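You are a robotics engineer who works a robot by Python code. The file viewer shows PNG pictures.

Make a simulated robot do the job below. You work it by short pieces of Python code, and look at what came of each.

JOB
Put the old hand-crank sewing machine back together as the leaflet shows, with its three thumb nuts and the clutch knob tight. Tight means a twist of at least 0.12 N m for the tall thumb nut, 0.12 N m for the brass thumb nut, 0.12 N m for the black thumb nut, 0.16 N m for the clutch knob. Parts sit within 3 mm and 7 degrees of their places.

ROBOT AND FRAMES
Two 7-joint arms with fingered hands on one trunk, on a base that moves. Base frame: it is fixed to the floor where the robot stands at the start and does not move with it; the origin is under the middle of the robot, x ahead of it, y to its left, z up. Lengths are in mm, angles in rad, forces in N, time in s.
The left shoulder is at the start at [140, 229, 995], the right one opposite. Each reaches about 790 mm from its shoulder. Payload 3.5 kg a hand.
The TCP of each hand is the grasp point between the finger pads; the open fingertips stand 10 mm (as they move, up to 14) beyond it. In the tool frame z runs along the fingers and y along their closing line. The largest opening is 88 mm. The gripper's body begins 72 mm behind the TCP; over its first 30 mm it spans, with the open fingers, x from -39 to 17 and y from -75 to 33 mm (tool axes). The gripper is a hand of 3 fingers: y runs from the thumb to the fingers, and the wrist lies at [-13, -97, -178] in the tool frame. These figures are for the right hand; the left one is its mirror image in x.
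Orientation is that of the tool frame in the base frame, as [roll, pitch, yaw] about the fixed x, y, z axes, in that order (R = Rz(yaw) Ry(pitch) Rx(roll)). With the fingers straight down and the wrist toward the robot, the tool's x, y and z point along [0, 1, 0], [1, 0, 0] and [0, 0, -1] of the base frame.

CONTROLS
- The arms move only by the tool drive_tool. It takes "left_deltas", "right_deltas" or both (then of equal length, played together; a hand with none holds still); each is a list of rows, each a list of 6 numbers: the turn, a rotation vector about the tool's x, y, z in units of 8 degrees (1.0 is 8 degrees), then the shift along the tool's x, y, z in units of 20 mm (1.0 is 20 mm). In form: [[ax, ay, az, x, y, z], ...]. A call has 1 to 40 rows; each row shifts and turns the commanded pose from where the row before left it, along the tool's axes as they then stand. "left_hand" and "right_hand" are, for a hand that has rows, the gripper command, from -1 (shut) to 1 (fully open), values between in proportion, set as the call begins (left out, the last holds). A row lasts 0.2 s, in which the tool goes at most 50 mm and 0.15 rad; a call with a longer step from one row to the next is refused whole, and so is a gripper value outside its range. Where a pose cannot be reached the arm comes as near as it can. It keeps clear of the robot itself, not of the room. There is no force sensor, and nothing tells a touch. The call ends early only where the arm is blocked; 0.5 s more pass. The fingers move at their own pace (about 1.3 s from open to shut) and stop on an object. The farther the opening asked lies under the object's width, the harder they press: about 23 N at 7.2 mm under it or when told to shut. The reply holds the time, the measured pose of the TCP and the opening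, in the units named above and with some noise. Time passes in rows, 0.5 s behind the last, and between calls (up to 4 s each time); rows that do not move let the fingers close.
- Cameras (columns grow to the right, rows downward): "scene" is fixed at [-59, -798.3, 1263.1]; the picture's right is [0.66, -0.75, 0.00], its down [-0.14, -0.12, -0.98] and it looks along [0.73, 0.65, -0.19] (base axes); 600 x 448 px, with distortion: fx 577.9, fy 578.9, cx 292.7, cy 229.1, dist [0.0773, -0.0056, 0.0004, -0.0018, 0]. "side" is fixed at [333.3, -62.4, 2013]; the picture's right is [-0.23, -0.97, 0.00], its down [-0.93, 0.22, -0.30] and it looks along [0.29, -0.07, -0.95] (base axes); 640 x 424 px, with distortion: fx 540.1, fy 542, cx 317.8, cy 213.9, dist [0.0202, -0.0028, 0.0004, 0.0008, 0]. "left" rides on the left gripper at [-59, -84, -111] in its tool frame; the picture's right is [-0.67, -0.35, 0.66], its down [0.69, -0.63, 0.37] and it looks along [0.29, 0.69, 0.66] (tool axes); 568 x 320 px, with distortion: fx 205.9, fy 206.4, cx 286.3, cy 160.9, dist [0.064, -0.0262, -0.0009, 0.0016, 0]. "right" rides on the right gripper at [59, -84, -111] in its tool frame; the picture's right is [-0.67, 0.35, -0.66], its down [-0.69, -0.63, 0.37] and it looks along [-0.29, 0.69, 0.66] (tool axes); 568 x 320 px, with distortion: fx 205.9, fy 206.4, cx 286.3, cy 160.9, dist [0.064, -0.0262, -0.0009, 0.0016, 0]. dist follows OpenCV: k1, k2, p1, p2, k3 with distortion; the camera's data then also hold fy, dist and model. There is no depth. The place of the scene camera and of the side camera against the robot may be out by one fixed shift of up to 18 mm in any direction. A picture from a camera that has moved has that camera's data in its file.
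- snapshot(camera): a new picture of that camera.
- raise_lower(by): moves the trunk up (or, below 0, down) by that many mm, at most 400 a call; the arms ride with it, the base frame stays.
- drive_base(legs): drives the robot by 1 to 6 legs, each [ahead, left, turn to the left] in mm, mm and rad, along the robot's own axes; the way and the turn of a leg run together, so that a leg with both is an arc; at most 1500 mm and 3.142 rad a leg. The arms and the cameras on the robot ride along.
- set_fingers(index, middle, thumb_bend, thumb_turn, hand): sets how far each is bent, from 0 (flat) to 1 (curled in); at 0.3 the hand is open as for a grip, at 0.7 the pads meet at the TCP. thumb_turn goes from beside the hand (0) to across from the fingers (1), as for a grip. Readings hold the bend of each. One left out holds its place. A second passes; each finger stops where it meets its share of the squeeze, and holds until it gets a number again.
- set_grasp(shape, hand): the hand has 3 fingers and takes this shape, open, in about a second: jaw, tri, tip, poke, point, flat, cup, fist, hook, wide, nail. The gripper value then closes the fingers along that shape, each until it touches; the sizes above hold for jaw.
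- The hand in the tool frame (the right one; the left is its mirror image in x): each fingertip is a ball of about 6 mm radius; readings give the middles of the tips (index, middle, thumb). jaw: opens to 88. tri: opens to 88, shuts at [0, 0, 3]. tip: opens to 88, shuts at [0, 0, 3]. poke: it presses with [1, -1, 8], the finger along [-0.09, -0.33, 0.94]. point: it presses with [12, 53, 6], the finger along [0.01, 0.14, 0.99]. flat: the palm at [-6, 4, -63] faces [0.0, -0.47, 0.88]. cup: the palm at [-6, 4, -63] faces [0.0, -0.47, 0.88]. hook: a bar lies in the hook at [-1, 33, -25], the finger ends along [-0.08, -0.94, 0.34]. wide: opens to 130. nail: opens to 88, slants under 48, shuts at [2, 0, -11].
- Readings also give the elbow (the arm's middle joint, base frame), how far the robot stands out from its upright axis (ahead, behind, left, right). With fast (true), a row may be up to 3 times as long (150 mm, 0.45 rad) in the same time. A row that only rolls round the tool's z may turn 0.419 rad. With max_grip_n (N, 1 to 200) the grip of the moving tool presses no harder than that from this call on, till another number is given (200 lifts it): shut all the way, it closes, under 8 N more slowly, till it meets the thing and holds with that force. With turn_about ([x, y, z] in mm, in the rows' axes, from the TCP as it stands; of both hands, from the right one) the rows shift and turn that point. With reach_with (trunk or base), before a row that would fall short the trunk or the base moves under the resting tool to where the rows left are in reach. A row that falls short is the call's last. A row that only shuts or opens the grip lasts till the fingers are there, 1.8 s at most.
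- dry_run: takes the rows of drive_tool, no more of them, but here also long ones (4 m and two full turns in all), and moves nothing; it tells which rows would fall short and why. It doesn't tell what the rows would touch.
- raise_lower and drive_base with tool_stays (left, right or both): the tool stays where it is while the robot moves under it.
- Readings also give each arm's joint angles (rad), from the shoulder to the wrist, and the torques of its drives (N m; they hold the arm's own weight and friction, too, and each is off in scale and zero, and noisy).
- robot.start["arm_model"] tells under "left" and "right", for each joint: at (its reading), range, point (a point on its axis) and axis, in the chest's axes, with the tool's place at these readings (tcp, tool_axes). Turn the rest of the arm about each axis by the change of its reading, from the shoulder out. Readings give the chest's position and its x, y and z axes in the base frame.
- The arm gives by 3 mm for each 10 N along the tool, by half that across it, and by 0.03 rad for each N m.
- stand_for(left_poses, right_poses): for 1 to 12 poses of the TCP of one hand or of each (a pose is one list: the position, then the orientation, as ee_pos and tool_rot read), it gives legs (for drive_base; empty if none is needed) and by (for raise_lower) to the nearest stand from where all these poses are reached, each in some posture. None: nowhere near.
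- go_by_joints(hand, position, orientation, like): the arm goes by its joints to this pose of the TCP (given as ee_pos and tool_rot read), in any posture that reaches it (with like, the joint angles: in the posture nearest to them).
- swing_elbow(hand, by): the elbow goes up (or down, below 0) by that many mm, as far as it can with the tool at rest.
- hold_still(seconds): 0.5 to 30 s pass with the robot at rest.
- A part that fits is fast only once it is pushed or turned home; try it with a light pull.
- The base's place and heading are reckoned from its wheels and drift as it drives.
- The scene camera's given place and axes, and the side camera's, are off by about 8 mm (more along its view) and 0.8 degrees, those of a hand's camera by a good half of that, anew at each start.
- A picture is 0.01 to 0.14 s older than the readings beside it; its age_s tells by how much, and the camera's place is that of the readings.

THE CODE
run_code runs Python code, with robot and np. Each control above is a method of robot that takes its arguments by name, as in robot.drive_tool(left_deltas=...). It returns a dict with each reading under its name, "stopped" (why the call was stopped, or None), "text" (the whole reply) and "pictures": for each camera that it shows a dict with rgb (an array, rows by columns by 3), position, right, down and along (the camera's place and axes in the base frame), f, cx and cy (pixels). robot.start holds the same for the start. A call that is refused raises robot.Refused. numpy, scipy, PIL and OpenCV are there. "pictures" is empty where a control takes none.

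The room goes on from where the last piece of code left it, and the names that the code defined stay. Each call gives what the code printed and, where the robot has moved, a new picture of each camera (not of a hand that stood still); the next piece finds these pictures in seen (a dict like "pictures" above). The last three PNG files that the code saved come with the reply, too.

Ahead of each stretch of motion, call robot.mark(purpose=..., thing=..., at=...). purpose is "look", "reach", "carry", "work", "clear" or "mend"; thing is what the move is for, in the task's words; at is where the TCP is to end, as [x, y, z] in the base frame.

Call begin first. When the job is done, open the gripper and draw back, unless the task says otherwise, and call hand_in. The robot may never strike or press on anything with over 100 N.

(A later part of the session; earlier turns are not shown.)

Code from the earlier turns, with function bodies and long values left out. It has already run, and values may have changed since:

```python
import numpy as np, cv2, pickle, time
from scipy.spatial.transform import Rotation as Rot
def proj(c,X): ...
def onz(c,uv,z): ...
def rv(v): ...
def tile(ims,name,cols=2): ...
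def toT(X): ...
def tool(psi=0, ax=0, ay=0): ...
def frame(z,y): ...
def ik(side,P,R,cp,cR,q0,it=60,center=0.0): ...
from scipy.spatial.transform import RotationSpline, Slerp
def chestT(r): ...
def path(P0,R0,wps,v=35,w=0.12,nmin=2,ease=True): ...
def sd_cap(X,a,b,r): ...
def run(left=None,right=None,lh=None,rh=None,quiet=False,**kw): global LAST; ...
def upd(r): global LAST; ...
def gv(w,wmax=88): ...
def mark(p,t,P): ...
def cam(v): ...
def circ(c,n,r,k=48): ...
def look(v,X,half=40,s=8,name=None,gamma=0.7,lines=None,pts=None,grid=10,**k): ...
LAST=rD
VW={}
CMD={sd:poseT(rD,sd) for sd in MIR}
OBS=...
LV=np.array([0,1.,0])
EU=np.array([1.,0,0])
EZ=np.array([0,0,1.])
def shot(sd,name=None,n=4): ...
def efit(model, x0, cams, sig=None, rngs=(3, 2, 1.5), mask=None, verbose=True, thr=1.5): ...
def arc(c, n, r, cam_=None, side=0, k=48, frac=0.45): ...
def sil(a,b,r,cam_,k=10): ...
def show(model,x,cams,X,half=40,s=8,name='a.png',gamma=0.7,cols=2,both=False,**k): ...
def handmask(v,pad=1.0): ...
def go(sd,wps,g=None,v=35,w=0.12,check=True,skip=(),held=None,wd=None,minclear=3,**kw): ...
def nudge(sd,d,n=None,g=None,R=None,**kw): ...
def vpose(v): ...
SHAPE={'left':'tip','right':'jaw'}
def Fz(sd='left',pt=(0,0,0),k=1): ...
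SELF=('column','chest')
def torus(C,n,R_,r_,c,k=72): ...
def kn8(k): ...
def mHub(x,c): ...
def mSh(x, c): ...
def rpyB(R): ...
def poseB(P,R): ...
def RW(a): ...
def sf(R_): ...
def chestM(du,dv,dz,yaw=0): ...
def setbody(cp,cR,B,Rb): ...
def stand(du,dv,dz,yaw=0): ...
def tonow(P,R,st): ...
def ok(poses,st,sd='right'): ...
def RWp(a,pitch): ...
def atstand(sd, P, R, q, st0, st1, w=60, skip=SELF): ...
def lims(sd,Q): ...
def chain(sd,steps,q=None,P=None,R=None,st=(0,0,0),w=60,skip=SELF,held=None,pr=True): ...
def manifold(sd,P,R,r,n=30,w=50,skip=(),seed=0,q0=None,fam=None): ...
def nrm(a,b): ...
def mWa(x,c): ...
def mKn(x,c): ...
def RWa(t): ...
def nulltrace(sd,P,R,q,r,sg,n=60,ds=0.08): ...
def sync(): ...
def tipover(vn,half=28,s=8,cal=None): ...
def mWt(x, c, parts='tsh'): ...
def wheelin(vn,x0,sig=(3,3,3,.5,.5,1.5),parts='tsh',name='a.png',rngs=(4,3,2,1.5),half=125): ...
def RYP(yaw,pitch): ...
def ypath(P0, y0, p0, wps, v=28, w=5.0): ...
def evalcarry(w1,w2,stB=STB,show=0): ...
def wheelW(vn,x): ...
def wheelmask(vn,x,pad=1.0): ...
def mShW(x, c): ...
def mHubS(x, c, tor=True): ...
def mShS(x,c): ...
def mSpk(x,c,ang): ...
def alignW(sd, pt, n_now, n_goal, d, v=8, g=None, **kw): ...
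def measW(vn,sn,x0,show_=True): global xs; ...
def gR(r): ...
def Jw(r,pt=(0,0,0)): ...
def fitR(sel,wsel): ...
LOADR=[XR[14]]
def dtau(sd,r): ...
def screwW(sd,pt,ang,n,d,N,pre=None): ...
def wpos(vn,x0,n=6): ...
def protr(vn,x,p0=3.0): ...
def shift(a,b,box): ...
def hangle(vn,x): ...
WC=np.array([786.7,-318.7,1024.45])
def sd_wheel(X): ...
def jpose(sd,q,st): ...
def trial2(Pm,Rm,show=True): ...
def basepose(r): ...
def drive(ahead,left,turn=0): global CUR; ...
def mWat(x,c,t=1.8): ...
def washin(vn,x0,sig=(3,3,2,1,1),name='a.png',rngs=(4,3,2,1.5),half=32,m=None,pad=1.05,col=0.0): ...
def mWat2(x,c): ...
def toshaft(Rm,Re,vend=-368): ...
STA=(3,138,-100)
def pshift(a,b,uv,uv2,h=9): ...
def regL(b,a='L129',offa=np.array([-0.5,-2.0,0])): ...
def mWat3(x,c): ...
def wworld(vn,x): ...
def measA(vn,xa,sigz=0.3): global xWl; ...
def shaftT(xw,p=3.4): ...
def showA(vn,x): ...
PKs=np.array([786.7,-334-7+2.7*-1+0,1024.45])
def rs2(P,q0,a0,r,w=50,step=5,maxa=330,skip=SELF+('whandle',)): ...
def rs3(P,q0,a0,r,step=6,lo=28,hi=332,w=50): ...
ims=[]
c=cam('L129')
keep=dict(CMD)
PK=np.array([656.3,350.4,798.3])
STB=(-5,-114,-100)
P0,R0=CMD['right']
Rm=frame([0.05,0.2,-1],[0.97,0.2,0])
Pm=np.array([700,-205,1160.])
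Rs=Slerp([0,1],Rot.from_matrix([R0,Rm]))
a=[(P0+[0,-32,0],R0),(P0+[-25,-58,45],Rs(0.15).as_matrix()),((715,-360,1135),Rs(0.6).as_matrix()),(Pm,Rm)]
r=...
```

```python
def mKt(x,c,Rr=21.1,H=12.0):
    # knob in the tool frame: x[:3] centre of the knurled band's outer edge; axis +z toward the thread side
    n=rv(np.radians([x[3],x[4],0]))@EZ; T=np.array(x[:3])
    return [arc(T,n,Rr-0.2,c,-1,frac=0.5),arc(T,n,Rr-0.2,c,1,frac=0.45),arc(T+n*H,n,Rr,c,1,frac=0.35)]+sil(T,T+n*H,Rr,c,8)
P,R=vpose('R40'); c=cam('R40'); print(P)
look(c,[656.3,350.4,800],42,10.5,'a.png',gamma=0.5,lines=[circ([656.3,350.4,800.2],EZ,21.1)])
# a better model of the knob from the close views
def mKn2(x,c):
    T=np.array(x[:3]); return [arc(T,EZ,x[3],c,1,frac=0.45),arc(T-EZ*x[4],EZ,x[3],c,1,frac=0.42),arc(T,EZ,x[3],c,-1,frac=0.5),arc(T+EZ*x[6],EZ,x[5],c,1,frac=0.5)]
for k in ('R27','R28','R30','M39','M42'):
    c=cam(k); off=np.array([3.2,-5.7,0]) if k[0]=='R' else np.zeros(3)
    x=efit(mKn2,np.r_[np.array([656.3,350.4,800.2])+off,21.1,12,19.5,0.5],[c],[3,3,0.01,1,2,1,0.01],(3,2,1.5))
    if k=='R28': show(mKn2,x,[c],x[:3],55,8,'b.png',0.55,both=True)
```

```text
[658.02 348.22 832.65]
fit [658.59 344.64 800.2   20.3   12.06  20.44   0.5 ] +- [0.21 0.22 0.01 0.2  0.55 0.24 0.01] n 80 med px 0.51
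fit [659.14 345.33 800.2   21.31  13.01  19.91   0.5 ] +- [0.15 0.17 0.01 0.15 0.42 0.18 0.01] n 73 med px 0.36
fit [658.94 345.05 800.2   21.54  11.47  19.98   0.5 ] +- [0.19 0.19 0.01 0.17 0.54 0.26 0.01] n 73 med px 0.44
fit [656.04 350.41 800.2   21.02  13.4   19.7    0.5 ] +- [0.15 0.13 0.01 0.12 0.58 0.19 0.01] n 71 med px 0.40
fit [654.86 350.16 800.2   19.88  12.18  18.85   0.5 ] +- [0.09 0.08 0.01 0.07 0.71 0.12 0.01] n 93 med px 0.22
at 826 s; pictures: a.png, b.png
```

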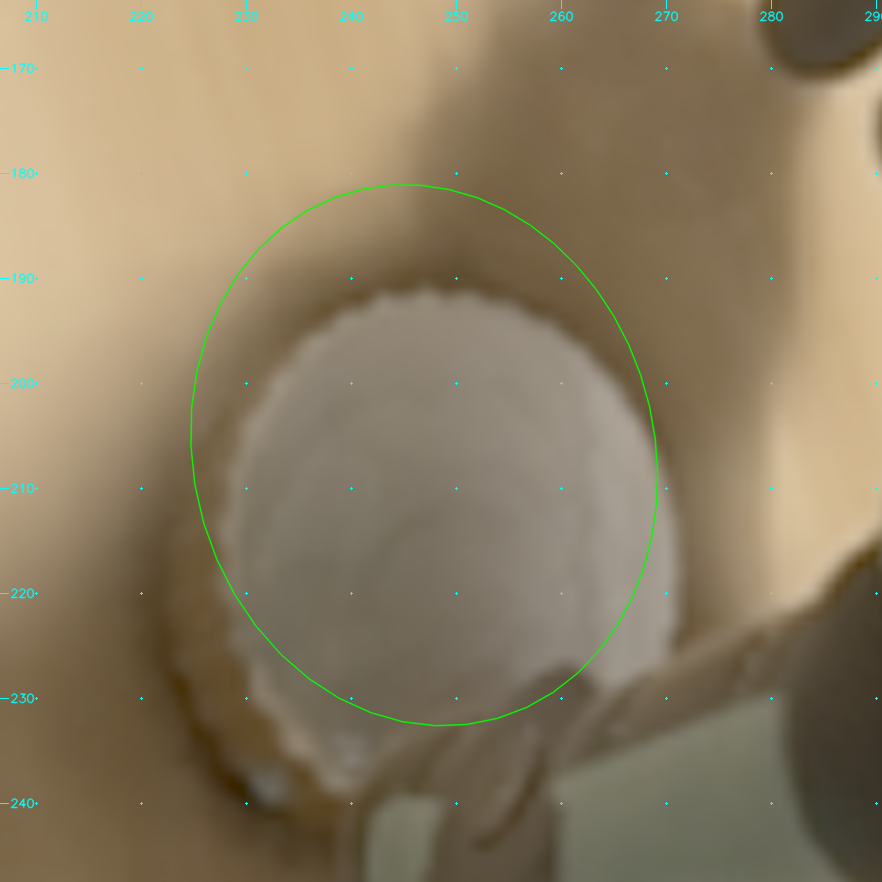

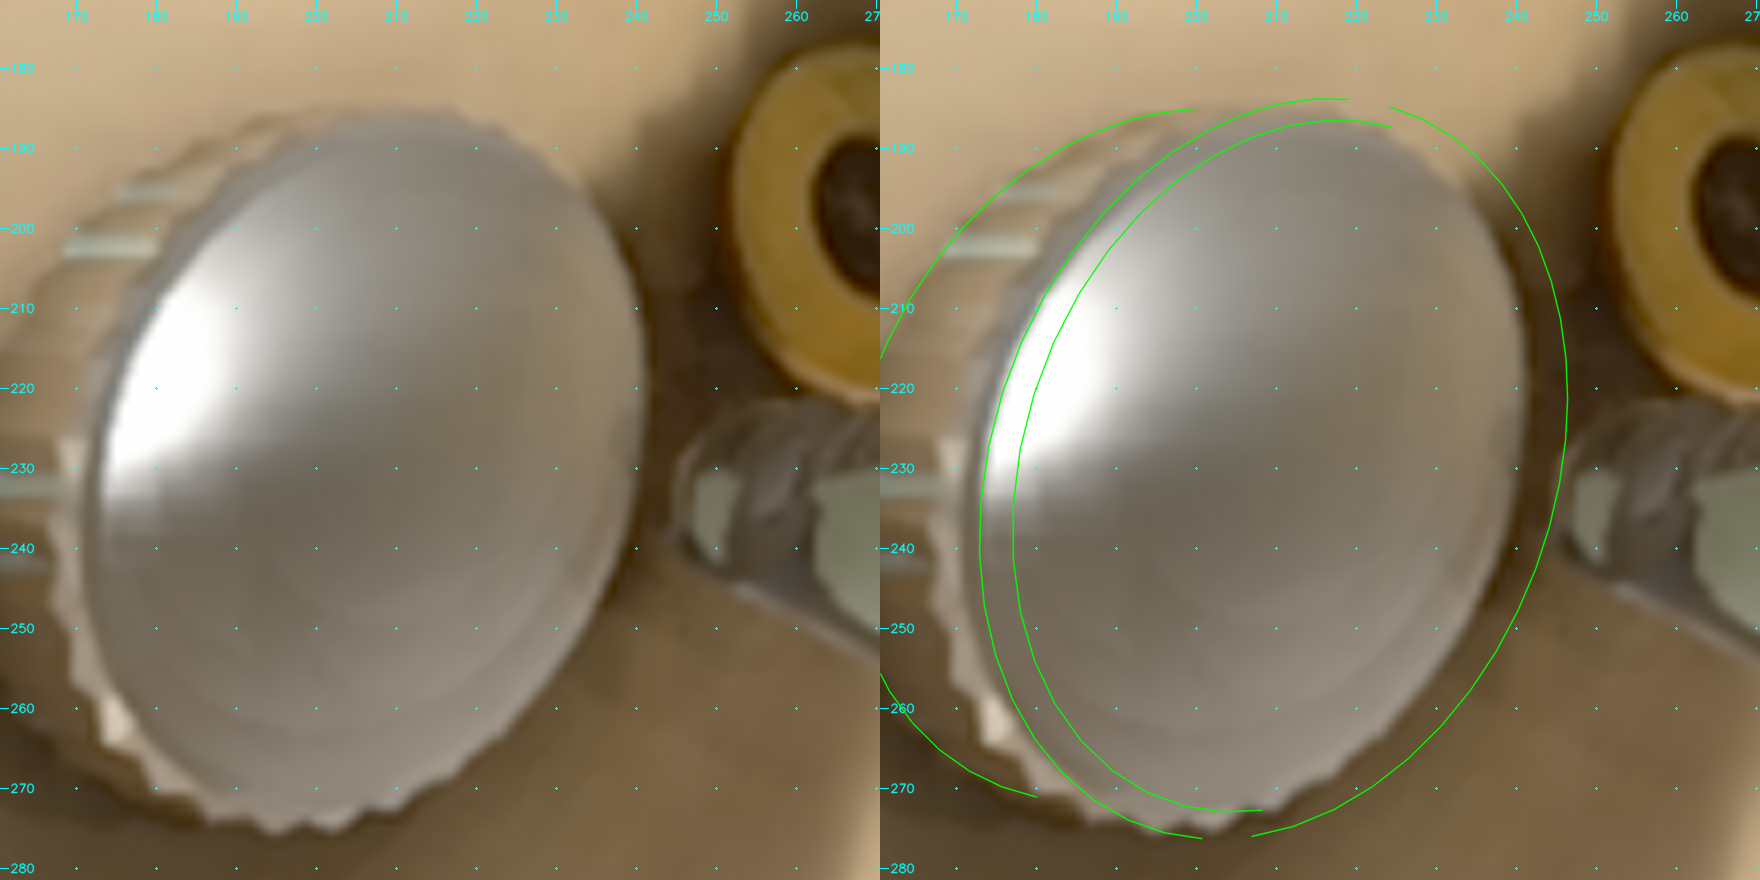

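```python
def mKn3(x,c):
    T=np.array(x[:3]); return [(arc(T,EZ,x[3],c,-1,frac=0.6),-1),arc(T,EZ,x[3],c,1,frac=0.3),arc(T-EZ*x[4],EZ,x[3],c,1,frac=0.3)]
ks=('R26','R27','R28','R30'); cs=[]
for k in ks:
    c=cam(k); c['mask']=handmask(k,1.1); cs.append(c)
Xc=onz(cam('R28'),np.array([207.5,226.5]),800); print(Xc)
for k,c in zip(ks,cs): x=efit(mKn3,[*Xc,19.9,11.5],[c],[2,2,.01,1,2],(3,2,1.5))
x=efit(mKn3,[*Xc,19.9,11.5],cs,[2,2,2,1,2],(3,2,1.5)); show(mKn3,x,[cs[0],cs[2]],x[:3],60,7,'b.png',0.55)
cm=[cam(k) for k in('M39','M42','L5','M2')]; x=efit(mKn3,[655.3,350.3,800,19.9,11.5],cm,[2,2,2,1,2],(3,2,1.5)); show(mKn3,x,cm,x[:3],80,2.8,'a.png',0.55,cols=4)
```

```text
[655.51 341.81 800.  ]
fit [655.97 343.57 800.    20.37  14.4 ] +- [0.12 0.15 0.01 0.1  0.47] n 67 med px 0.22
fit [656.76 343.71 800.    20.42  12.87] +- [0.14 0.15 0.01 0.11 0.42] n 59 med px 0.20
fit [656.9  343.01 800.    20.25  12.08] +- [0.12 0.14 0.01 0.1  0.4 ] n 60 med px 0.21
fit [655.7  343.61 800.    20.26  12.82] +- [0.12 0.15 0.01 0.1  0.47] n 60 med px 0.17
fit [654.98 342.14 802.82  19.79  12.65] +- [0.44 0.38 0.77 0.17 0.29] n 243 med px 0.42
fit [654.88 350.14 799.6   19.73  12.36] +- [0.12 0.11 0.18 0.07 0.27] n 249 med px 0.39
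at 826 s; pictures: b.png, a.png
```

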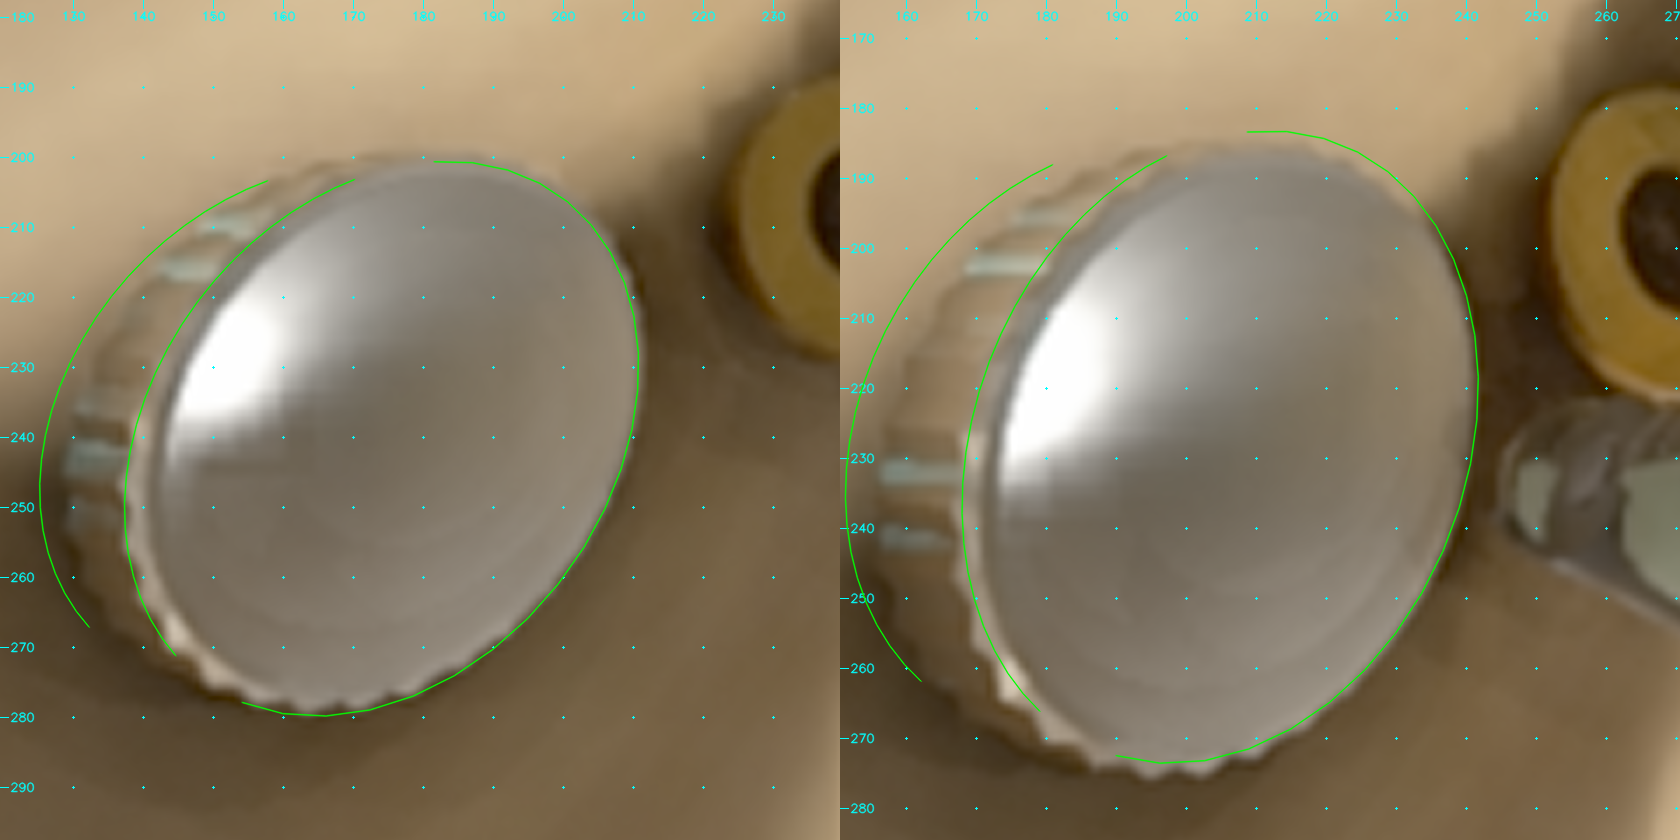

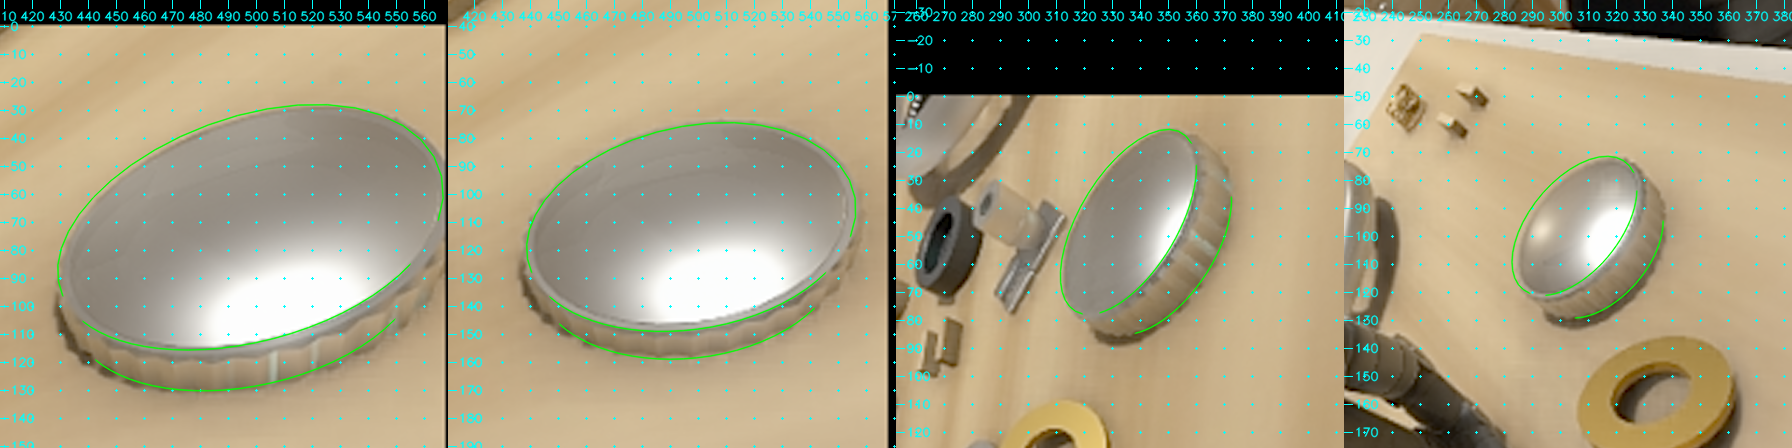

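```python
def mKt(x,c,Rr=20.05,H=11.5):
    n=rv(np.radians([x[3],x[4],0]))@EZ; T=np.array(x[:3])
    return [arc(T,n,Rr,c,-1,frac=0.62),arc(T,n,Rr,c,1,frac=0.33)]
def knobin(vn,x0,sig=(3,3,1,.5,.5),name='a.png',rngs=(3,2,1.5),m=None): return washin(vn,x0,sig,name,rngs,half=42,m=m or mKt,pad=1.1)
P,R=vpose('R40'); X=onz(cam('R40'),np.array([249.3,216.8]),799.8); print(X); x0=np.r_[R.T@(X-P),0,0]; print(x0)
xk40=knobin('R40',x0); print(P+R@xk40[:3],LAST['right_fingertips'])
```

```text
[653.93 341.74 799.8 ]
[-2.84 -7.13 32.85  0.    0.  ]
fit [-2.94 -5.94 32.25 -0.18 -0.03] +- [0.31 0.57 0.96 0.49 0.5 ] n 32 med px 0.19
[654.96 342.35 800.39] [[5.3, 35.0, 4.4], [-8.2, 34.8, 2.8], [0.4, -35.2, 3.0]]
at 826 s; pictures: a.png
```

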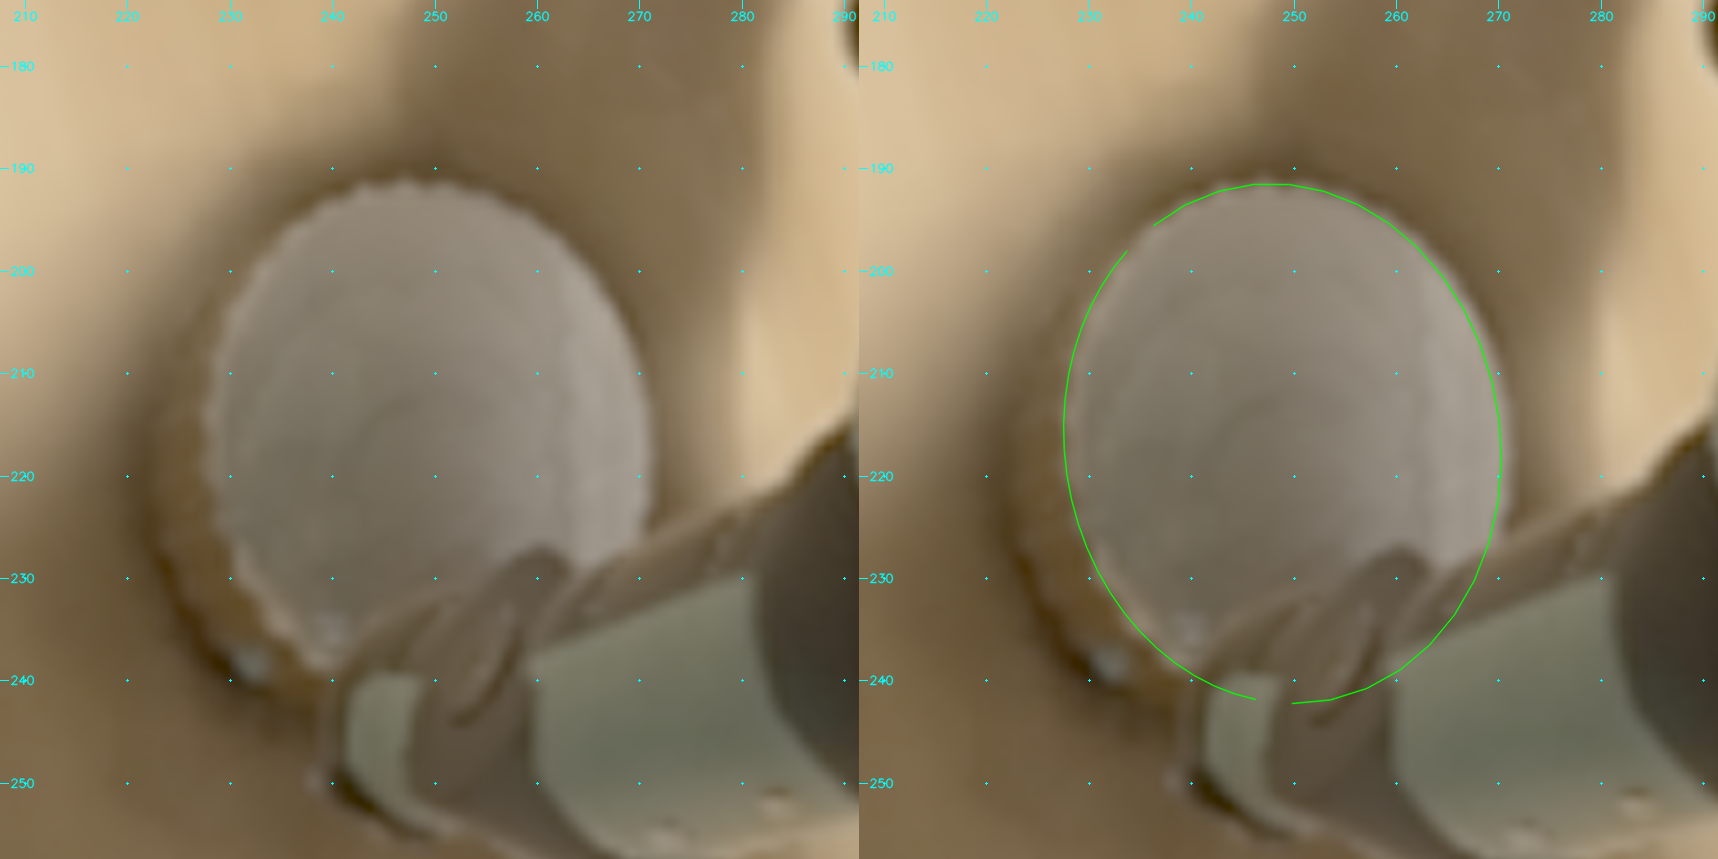

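```python
TK=np.array([-1.6,0.7,-0.7]); xk=np.array([-3.1,-5.7,32.7]); P,R=CMD['right']; d=R@(xk-TK); lat=R@((xk-TK)*[1,1,0])
run(right=path(P,R,[(P+lat+(d-lat)*0.5,R),(P+d,R)],v=8),rh=gv(55)); shot('right','R41',n=10); print(Fz('right'))
xk41=knobin('R41',np.r_[TK,0,0],rngs=(5,3,2,1.5)); P,R=vpose('R41'); print(P+R@xk41[:3],LAST['right_fingertips'])
```

```text
NOTE ["right joints allow a turn about the tool's z of: [0.0, -0.873]"]
right P [652.6 343.2 797. ] err [ 0.7 -2.3 -2.9] rot [-0.1 -0.2  0.2] w 55.2 q [ 2.07  0.02 -1.78  1.77 -2.61  1.24 -1.61] elb [ 668.   56. 1133.] stop None
R41 ee-cmd [ 0.7 -2.3 -2.9] cam-cmd [-0.2 -2.6 -1.7] rot [-0.05  0.01  0.09]
[ 0.5  0.6 -1.1]
fit [-1.98  1.96 -0.99 -0.07  0.  ] +- [0.36 0.73 0.93 0.48 0.5 ] n 26 med px 0.22
[654.9  342.53 798.58] [[5.6, 33.8, 3.6], [-9.2, 33.8, 3.7], [0.2, -33.9, 3.5]]
at 828 s; pictures: scene, right, side, a.png
```

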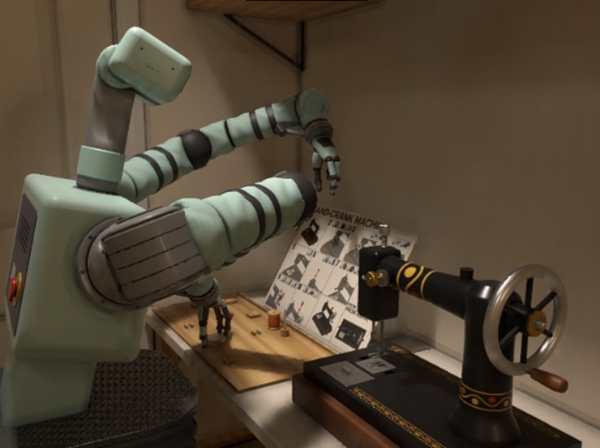

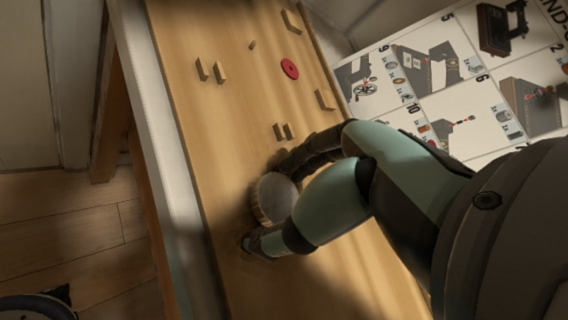

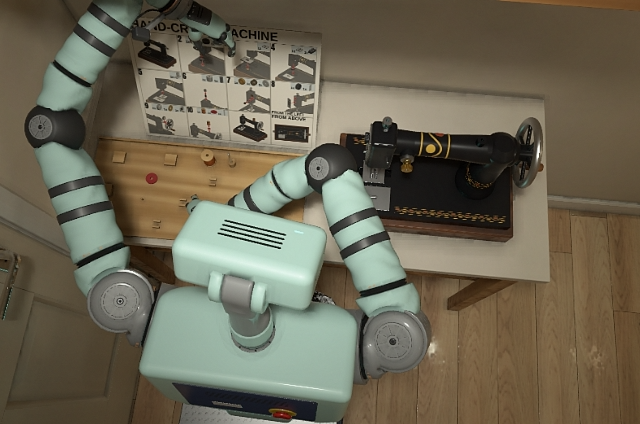

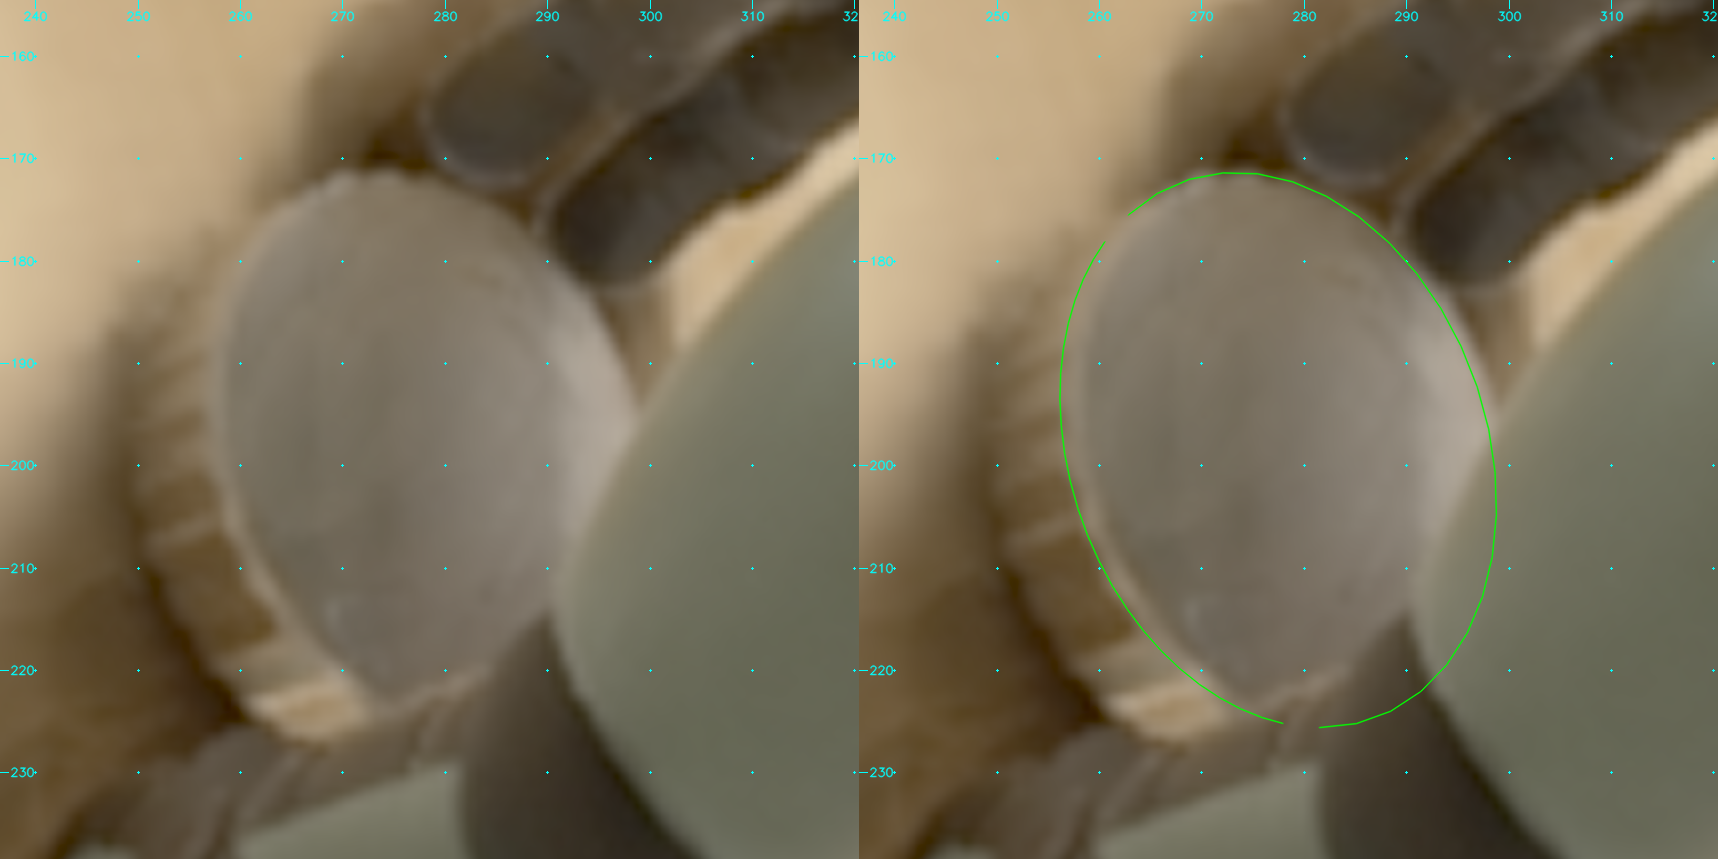

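```python
run(right=[CMD['right']]*4,rh=-1,max_grip_n=14); print(Fz('right'),LAST['right_fingertips'])
if LAST['right_width']>30:
    mark('carry','clutch knob',PKs); OBS.pop('knob',None); nudge('right',[0,0,20],n=3); shot('right','R42',n=10); print(Fz('right'))
    xk42=knobin('R42',[-1.6,0.7,-1.6,0,0],sig=(3,3,0.7,3,3),rngs=(4,3,2,1.5)); print(LAST['right_fingertips'])
```

```text
NOTE ["right joints allow a turn about the tool's z of: [0.0, -0.873]"]
right P [652.7 343.2 796.9] err [ 0.8 -2.3 -3. ] rot [-0.1 -0.1  0.2] w 33.2 q [ 2.07  0.02 -1.78  1.77 -2.61  1.24 -1.61] elb [ 668.   56. 1133.] stop None
[ 0.   0.6 -1. ] [[4.6, 21.5, 2.3], [-9.1, 23.0, 2.9], [-0.1, -24.5, 2.0]]
NOTE ["right joints allow a turn about the tool's z of: [0.0, -0.873]"]
right P [652.7 344.9 817. ] err [ 0.8 -0.6 -2.9] rot [-0.1 -0.2  0.2] w 33.2 q [ 2.11  0.04 -1.74  1.79 -2.57  1.25 -1.63] elb [ 668.   49. 1146.] stop None
R42 ee-cmd [ 0.8 -0.6 -2.9] cam-cmd [ 0.8 -0.9 -2.4] rot [-0.06 -0.09  0.23]
[-0.2  0.2 -0.8]
fit [-2.94 -0.96 -1.58 -1.03  0.64] +- [0.49 0.95 0.69 2.71 2.83] n 15 med px 0.24
[[4.6, 21.5, 2.3], [-9.1, 23.0, 2.9], [1.1, -23.8, 3.3]]
at 831 s; pictures: scene, right, side, a.png
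```

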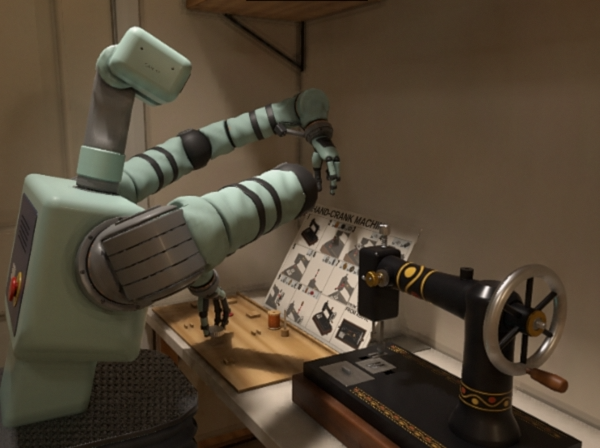

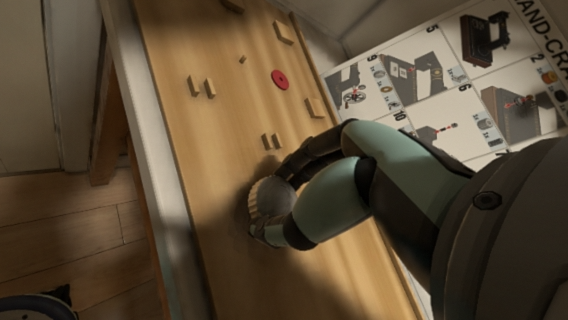

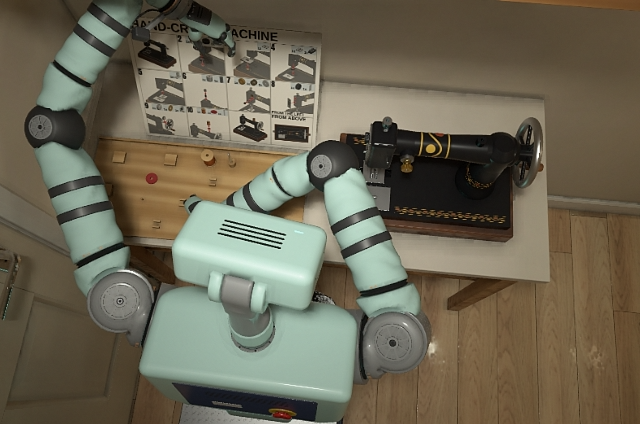

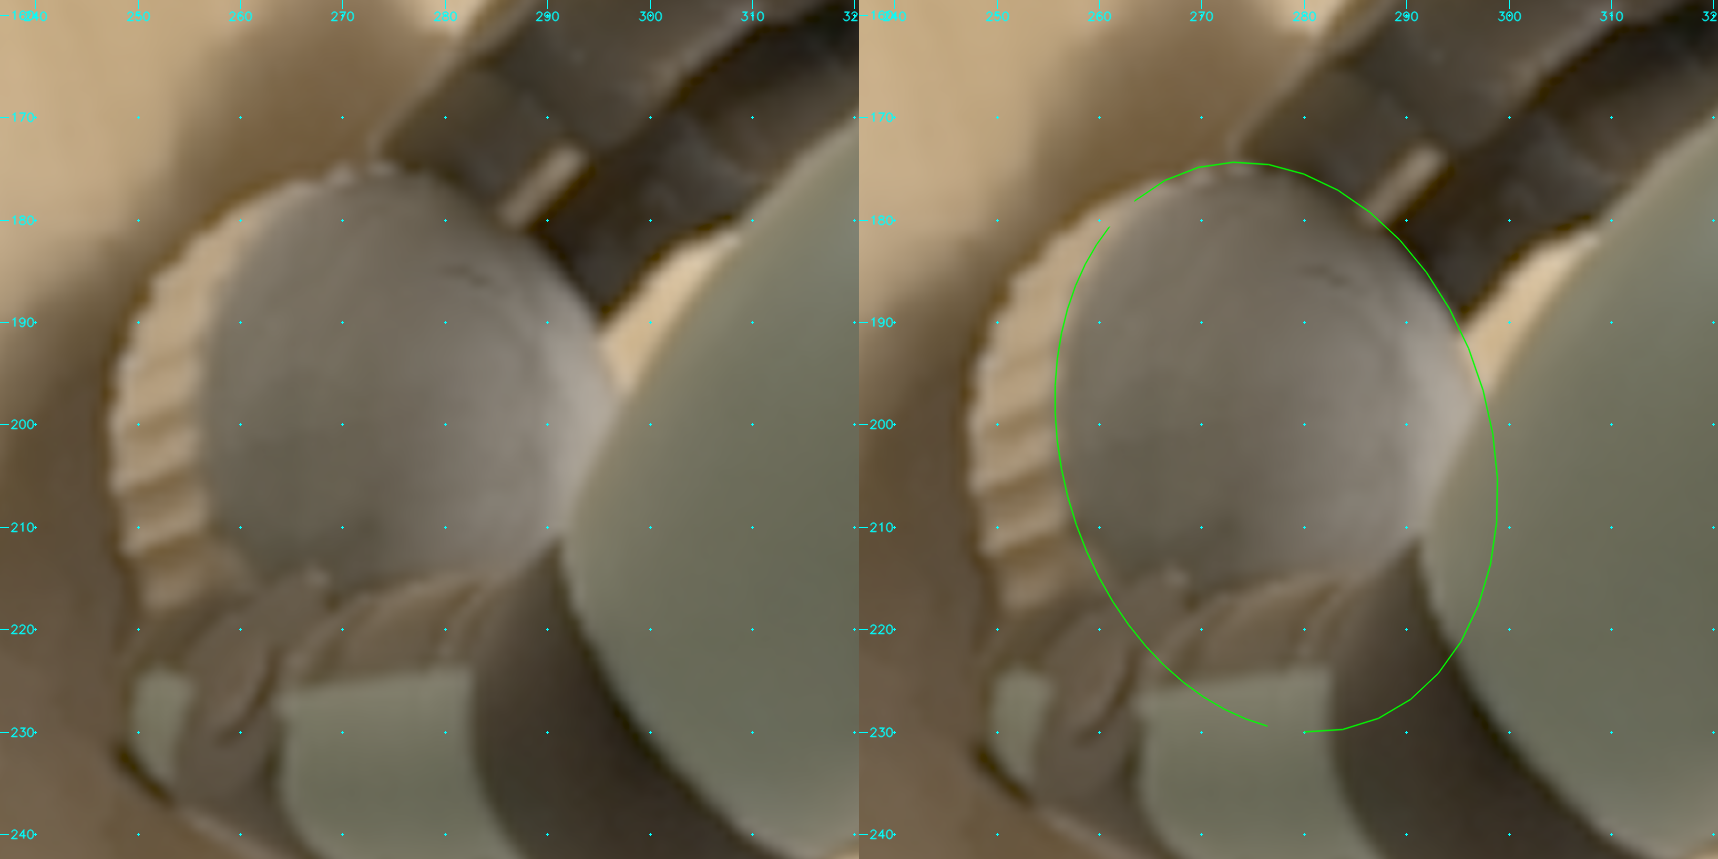

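```python
keep=dict(CMD); HK=np.array([[-2,0,4,20.5]]); P0,R0=CMD['right']; STA=(6,123,-100); STC=(-5,-220,-100)
Rm=frame([0.0,0.25,-1],[1,0.0,0]); Pm=np.array([705,70,1160.]); Rs2=Slerp([0,1],Rot.from_matrix([R0,Rm]))
a1=[(P0+[0,-5,100],R0),((675,220,1080),Rs2(0.45).as_matrix()),(Pm,Rm)]
def toshaft2(Rm,Re,Pe):
    Rs=Slerp([0,1],Rot.from_matrix([Rm,Re])); return [((725,-385,1135),Rs(0.45).as_matrix()),((772,-418,1058),Rs(0.85).as_matrix()),(Pe,Re)]
q,P,R,st=chain('right',[a1,STC,toshaft2(Rm,RW(36),(786.7,-372,1024.5))],st=STA,w=36,held=HK,skip=SELF+('table','chock4'))
r=stand(*STC); q=ik('right',PKs,RW(36),*chestT(r),q,30)[0]
for q0,el,lm in nulltrace('right',PKs,RW(36),q,r,-1)[::4][:8]:
    print(el.round(),q0.round(2),rs3(PKs,q0,36,r,step=6,lo=24))
P1,q1,pts,cl=atstand('left',*CMD['left'],LAST['left_joint angles'],STA,STC,40); print(P1,cl)
sync(); CMD.update(keep)
```

```text
right 17 rows ikerr 0.0 q [ 2.45  1.31 -1.34  2.2  -1.86  1.63 -2.06] elbow [ 553. -264. 1286.] | fingers/chock1 70@0, tips/chock1 70@0, held/chock1 76@0, elbow/head 79@0
     lims [0.52 0.49 0.84 0.31 0.33 1.23 0.94] maxstep 0.10 chest 147
  stand (-5, -220, -100) [ 694. -273. 1160.] [ 2.45  1.31 -1.34  2.2  -1.86  1.63 -2.06] elb [ 542. -607. 1286.] [(80, ('tips', 'wheel')), (81, ('fingers', 'wheel'))]
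right 26 rows ikerr 0.2 q [ 1.78  1.38 -1.61  1.55 -0.76  1.7  -1.49] elbow [ 571. -656. 1161.] | held/shaft 2@25, held/wheel 16@25, fingers/whandle 22@25, tips/shaft 25@25
     lims [0.53 1.07 0.95 0.33 1.03 0.88 0.88] maxstep 0.09 chest 257
[ 581. -649. 1161.] [ 1.79  1.34 -1.6   1.59 -0.72  1.61 -1.42] [(24, 'end'), (198, 'lim2')]
[ 580. -655. 1136.] [ 1.63  1.33 -1.37  1.59 -0.84  1.64 -1.34] [(24, 'end'), (234, 'lim2')]
[ 581. -658. 1110.] [ 1.47  1.3  -1.14  1.59 -0.96  1.69 -1.27] [(24, 'end'), (300, 'sing')]
[ 582. -658. 1082.] [ 1.33  1.25 -0.91  1.58 -1.1   1.76 -1.2 ] [(24, 'end'), (288, 'sing')]
[ 585. -653. 1052.] [ 1.21  1.17 -0.7   1.57 -1.26  1.86 -1.15] [(24, 'end'), (276, 'sing')]
[ 588. -643. 1021.] [ 1.12  1.07 -0.51  1.57 -1.43  1.98 -1.11] [(24, 'end'), (264, 'sing')]
[ 593. -627.  992.] [ 1.06  0.96 -0.34  1.56 -1.63  2.12 -1.11] [(24, 'end'), (246, 'sing')]
[ 599. -608.  968.] [ 1.02  0.85 -0.19  1.56 -1.83  2.28 -1.14] [(24, 'end'), (144, "('elbow', 'table')")]
[ 893.33  -51.39 1111.  ] [(85, ('fingers', 'nut6')), (85, ('tips', 'nut6'))]
base [307.7 157.5   0. ] head -2.37 chest [ 351.1  156.7 1083.7] pitch 12.9
left [ 902.9  290.8 1110.9] [ 1.95  1.02 -1.21  1.1  -1.46  1.85  1.64] [ 678.  513. 1193.] 40.3
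right [652.7 344.9 817. ] [ 2.11  0.04 -1.74  1.79 -2.57  1.25 -1.63] [ 668.   49. 1146.] 33.2
at 831 s; pictures: none, as the robot has not moved
```

```python
r=go('right',a1,v=32,w=0.12,held=HK,skip=SELF+('table','chock4'),wd=36)
if r and not r['stopped'] and LAST['right_width']>30:
    drive(3,-343); shot('right','R43',n=8); shot('left','L131'); print(LAST['right_width'],LAST['right_fingertips'])
    c=cam('L131'); L=[circ([786.7,-220.4,1065.5],EZ,8.5),circ([795,-35.6,1094.6],EZ,8),circ([786.8,-1,1034],LV,9),circ([727.7,-85,1024],EU,11)]+torus(WC,LV,62.09,8,c)
    look(c,[786.7,-140,1060],140,3.3,'a.png',lines=L,gamma=0.55)
```

```text
right 16 rows ikerr 0.0 q [ 2.43  1.28 -1.33  2.19 -1.85  1.62 -2.06] elbow [ 550. -263. 1286.] | cam/otherarm 34@4, wrist/otherarm 59@3, fore/otherarm 67@3, fingers/chock1 70@0
NOTE ["right joints allow a turn about the tool's z of: [5.236, -0.873]"]
right P [ 702.9   67.1 1158.9] err [-2.1 -2.9 -1.1] rot [ 0.1 -0.2 -0.1] w 33.4 q [ 2.43  1.29 -1.29  2.21 -1.86  1.65 -2.06] elb [ 549. -270. 1284.] stop None
base [ 296.5 -168.     0. ] head -3.00 chest [ 341.  -174.  1080.2] pitch 13.1
left [ 893.4  -40.7 1110. ] [ 1.96  1.02 -1.21  1.1  -1.46  1.86  1.64] [ 668.  178. 1193.] 40.3
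right [ 689.2 -265.  1159.2] [ 2.43  1.29 -1.29  2.21 -1.86  1.65 -2.06] [ 532. -600. 1283.] 33.4
R43 ee-cmd [0. 0. 0.] cam-cmd [-0.6  0.3  0.5] rot [-0.03  0.01 -0.16]
L131 ee-cmd [0. 0. 0.] cam-cmd [-0.8 -0.2 -0.4] rot [ 0.07  0.23 -0.03]
33.4 [[5.6, 21.0, 3.0], [-9.1, 23.0, 2.9], [0.2, -24.0, 2.2]]
at 837 s; pictures: scene, right, left, side, a.png
```

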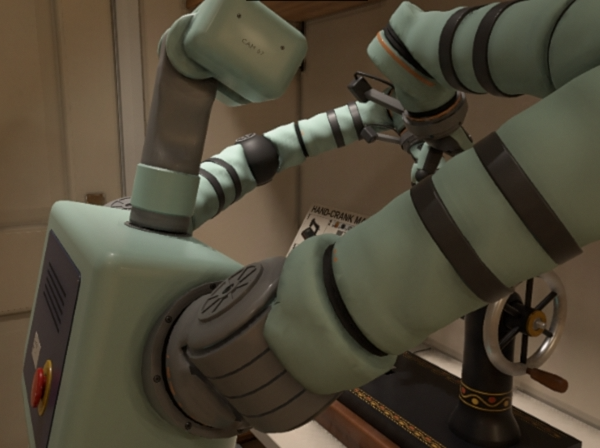

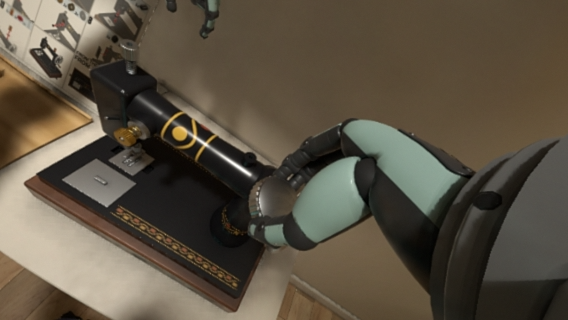

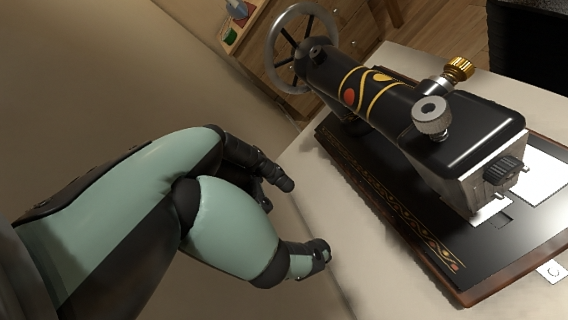

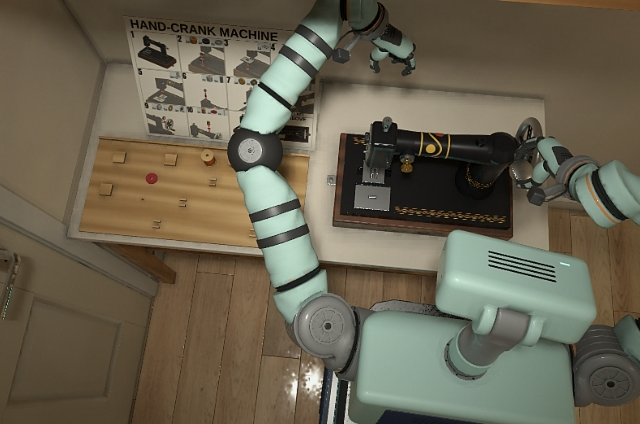

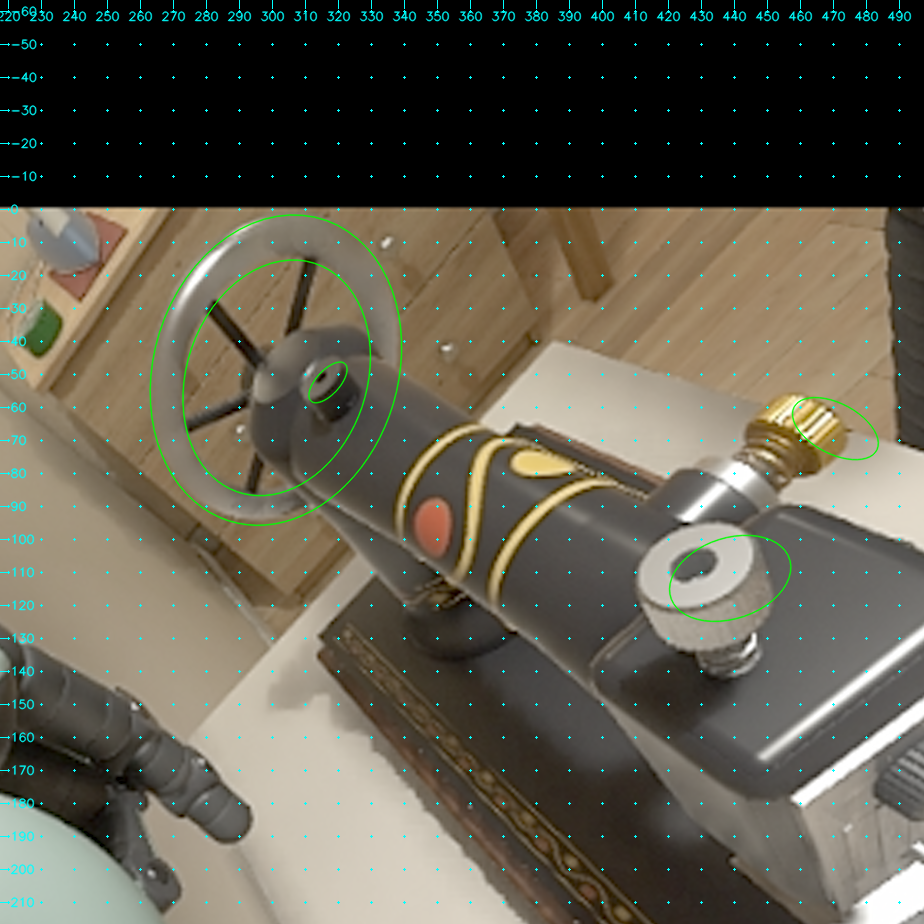

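```python
c=cam('L131'); e1=onz(c,np.array([428.3,107.3]),1094.6)-[795,-35.6,1094.6]; e2=onz(c,np.array([314.8,50.5]),1065.5)-[786.7,-220.4,1065.5]; print(e1,e2)
OFF=np.array([-1.0,(e1[1]+e2[1])/2,0]); WCn=WC+OFF
WC0=WC.copy()
Re=RW(36); Pe=np.array([786.7+OFF[0],-343.3+OFF[1]-18-10.5,1024.5])-Re@np.array([-2,0,0.])
r=go('right',toshaft2(CMD['right'][1],Re,Pe),v=28,w=0.12,held=HK,skip=SELF+('shaft',),wd=36)
upd(robot.swing_elbow(hand='right',by=-60)); print(np.round(LAST['right_joint angles'],2),toT(LAST['right_elbow']).round())
shot('right','R44',n=12); shot('side','S22',n=12); shot('left','L132',n=8); shot('scene','C33',n=8); LOADR[0]=1.0; print(Fz('right'))
```

```text
[ 0.15 -5.93  0.  ] [-0.86 -6.52  0.  ]
right 22 rows ikerr 0.2 q [ 1.75  1.35 -1.57  1.49 -0.81  1.78 -1.54] elbow [ 565. -647. 1153.] | held/wheel 22@21, fingers/whandle 23@21, tips/whandle 25@21, held/whandle 32@21
NOTE ["right joints allow a turn about the tool's z of: [4.538, -2.443]"]
right P [ 789.4 -378.3 1025.1] err [ 2.1 -0.3  1.8] rot [ 0.2  0.1 -0.2] w 32.8 q [ 1.76  1.37 -1.57  1.52 -0.8   1.76 -1.52] elb [ 560. -652. 1154.] stop None
[ 1.39  1.3  -1.03  1.51 -1.07  1.87 -1.37] [ 559. -657. 1098.]
R44 ee-cmd [ 0.  -1.7  0.9] cam-cmd [0.5 0.1 1.9] rot [ 0.18  0.01 -0.24]
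L132 ee-cmd [-0.8 -3.6  1.2] cam-cmd [-0.3 -2.   0.1] rot [ 0.24  0.05 -0.06]
[ 0.1 -0.6 -0.3]
at 843 s; pictures: scene, right, side
```

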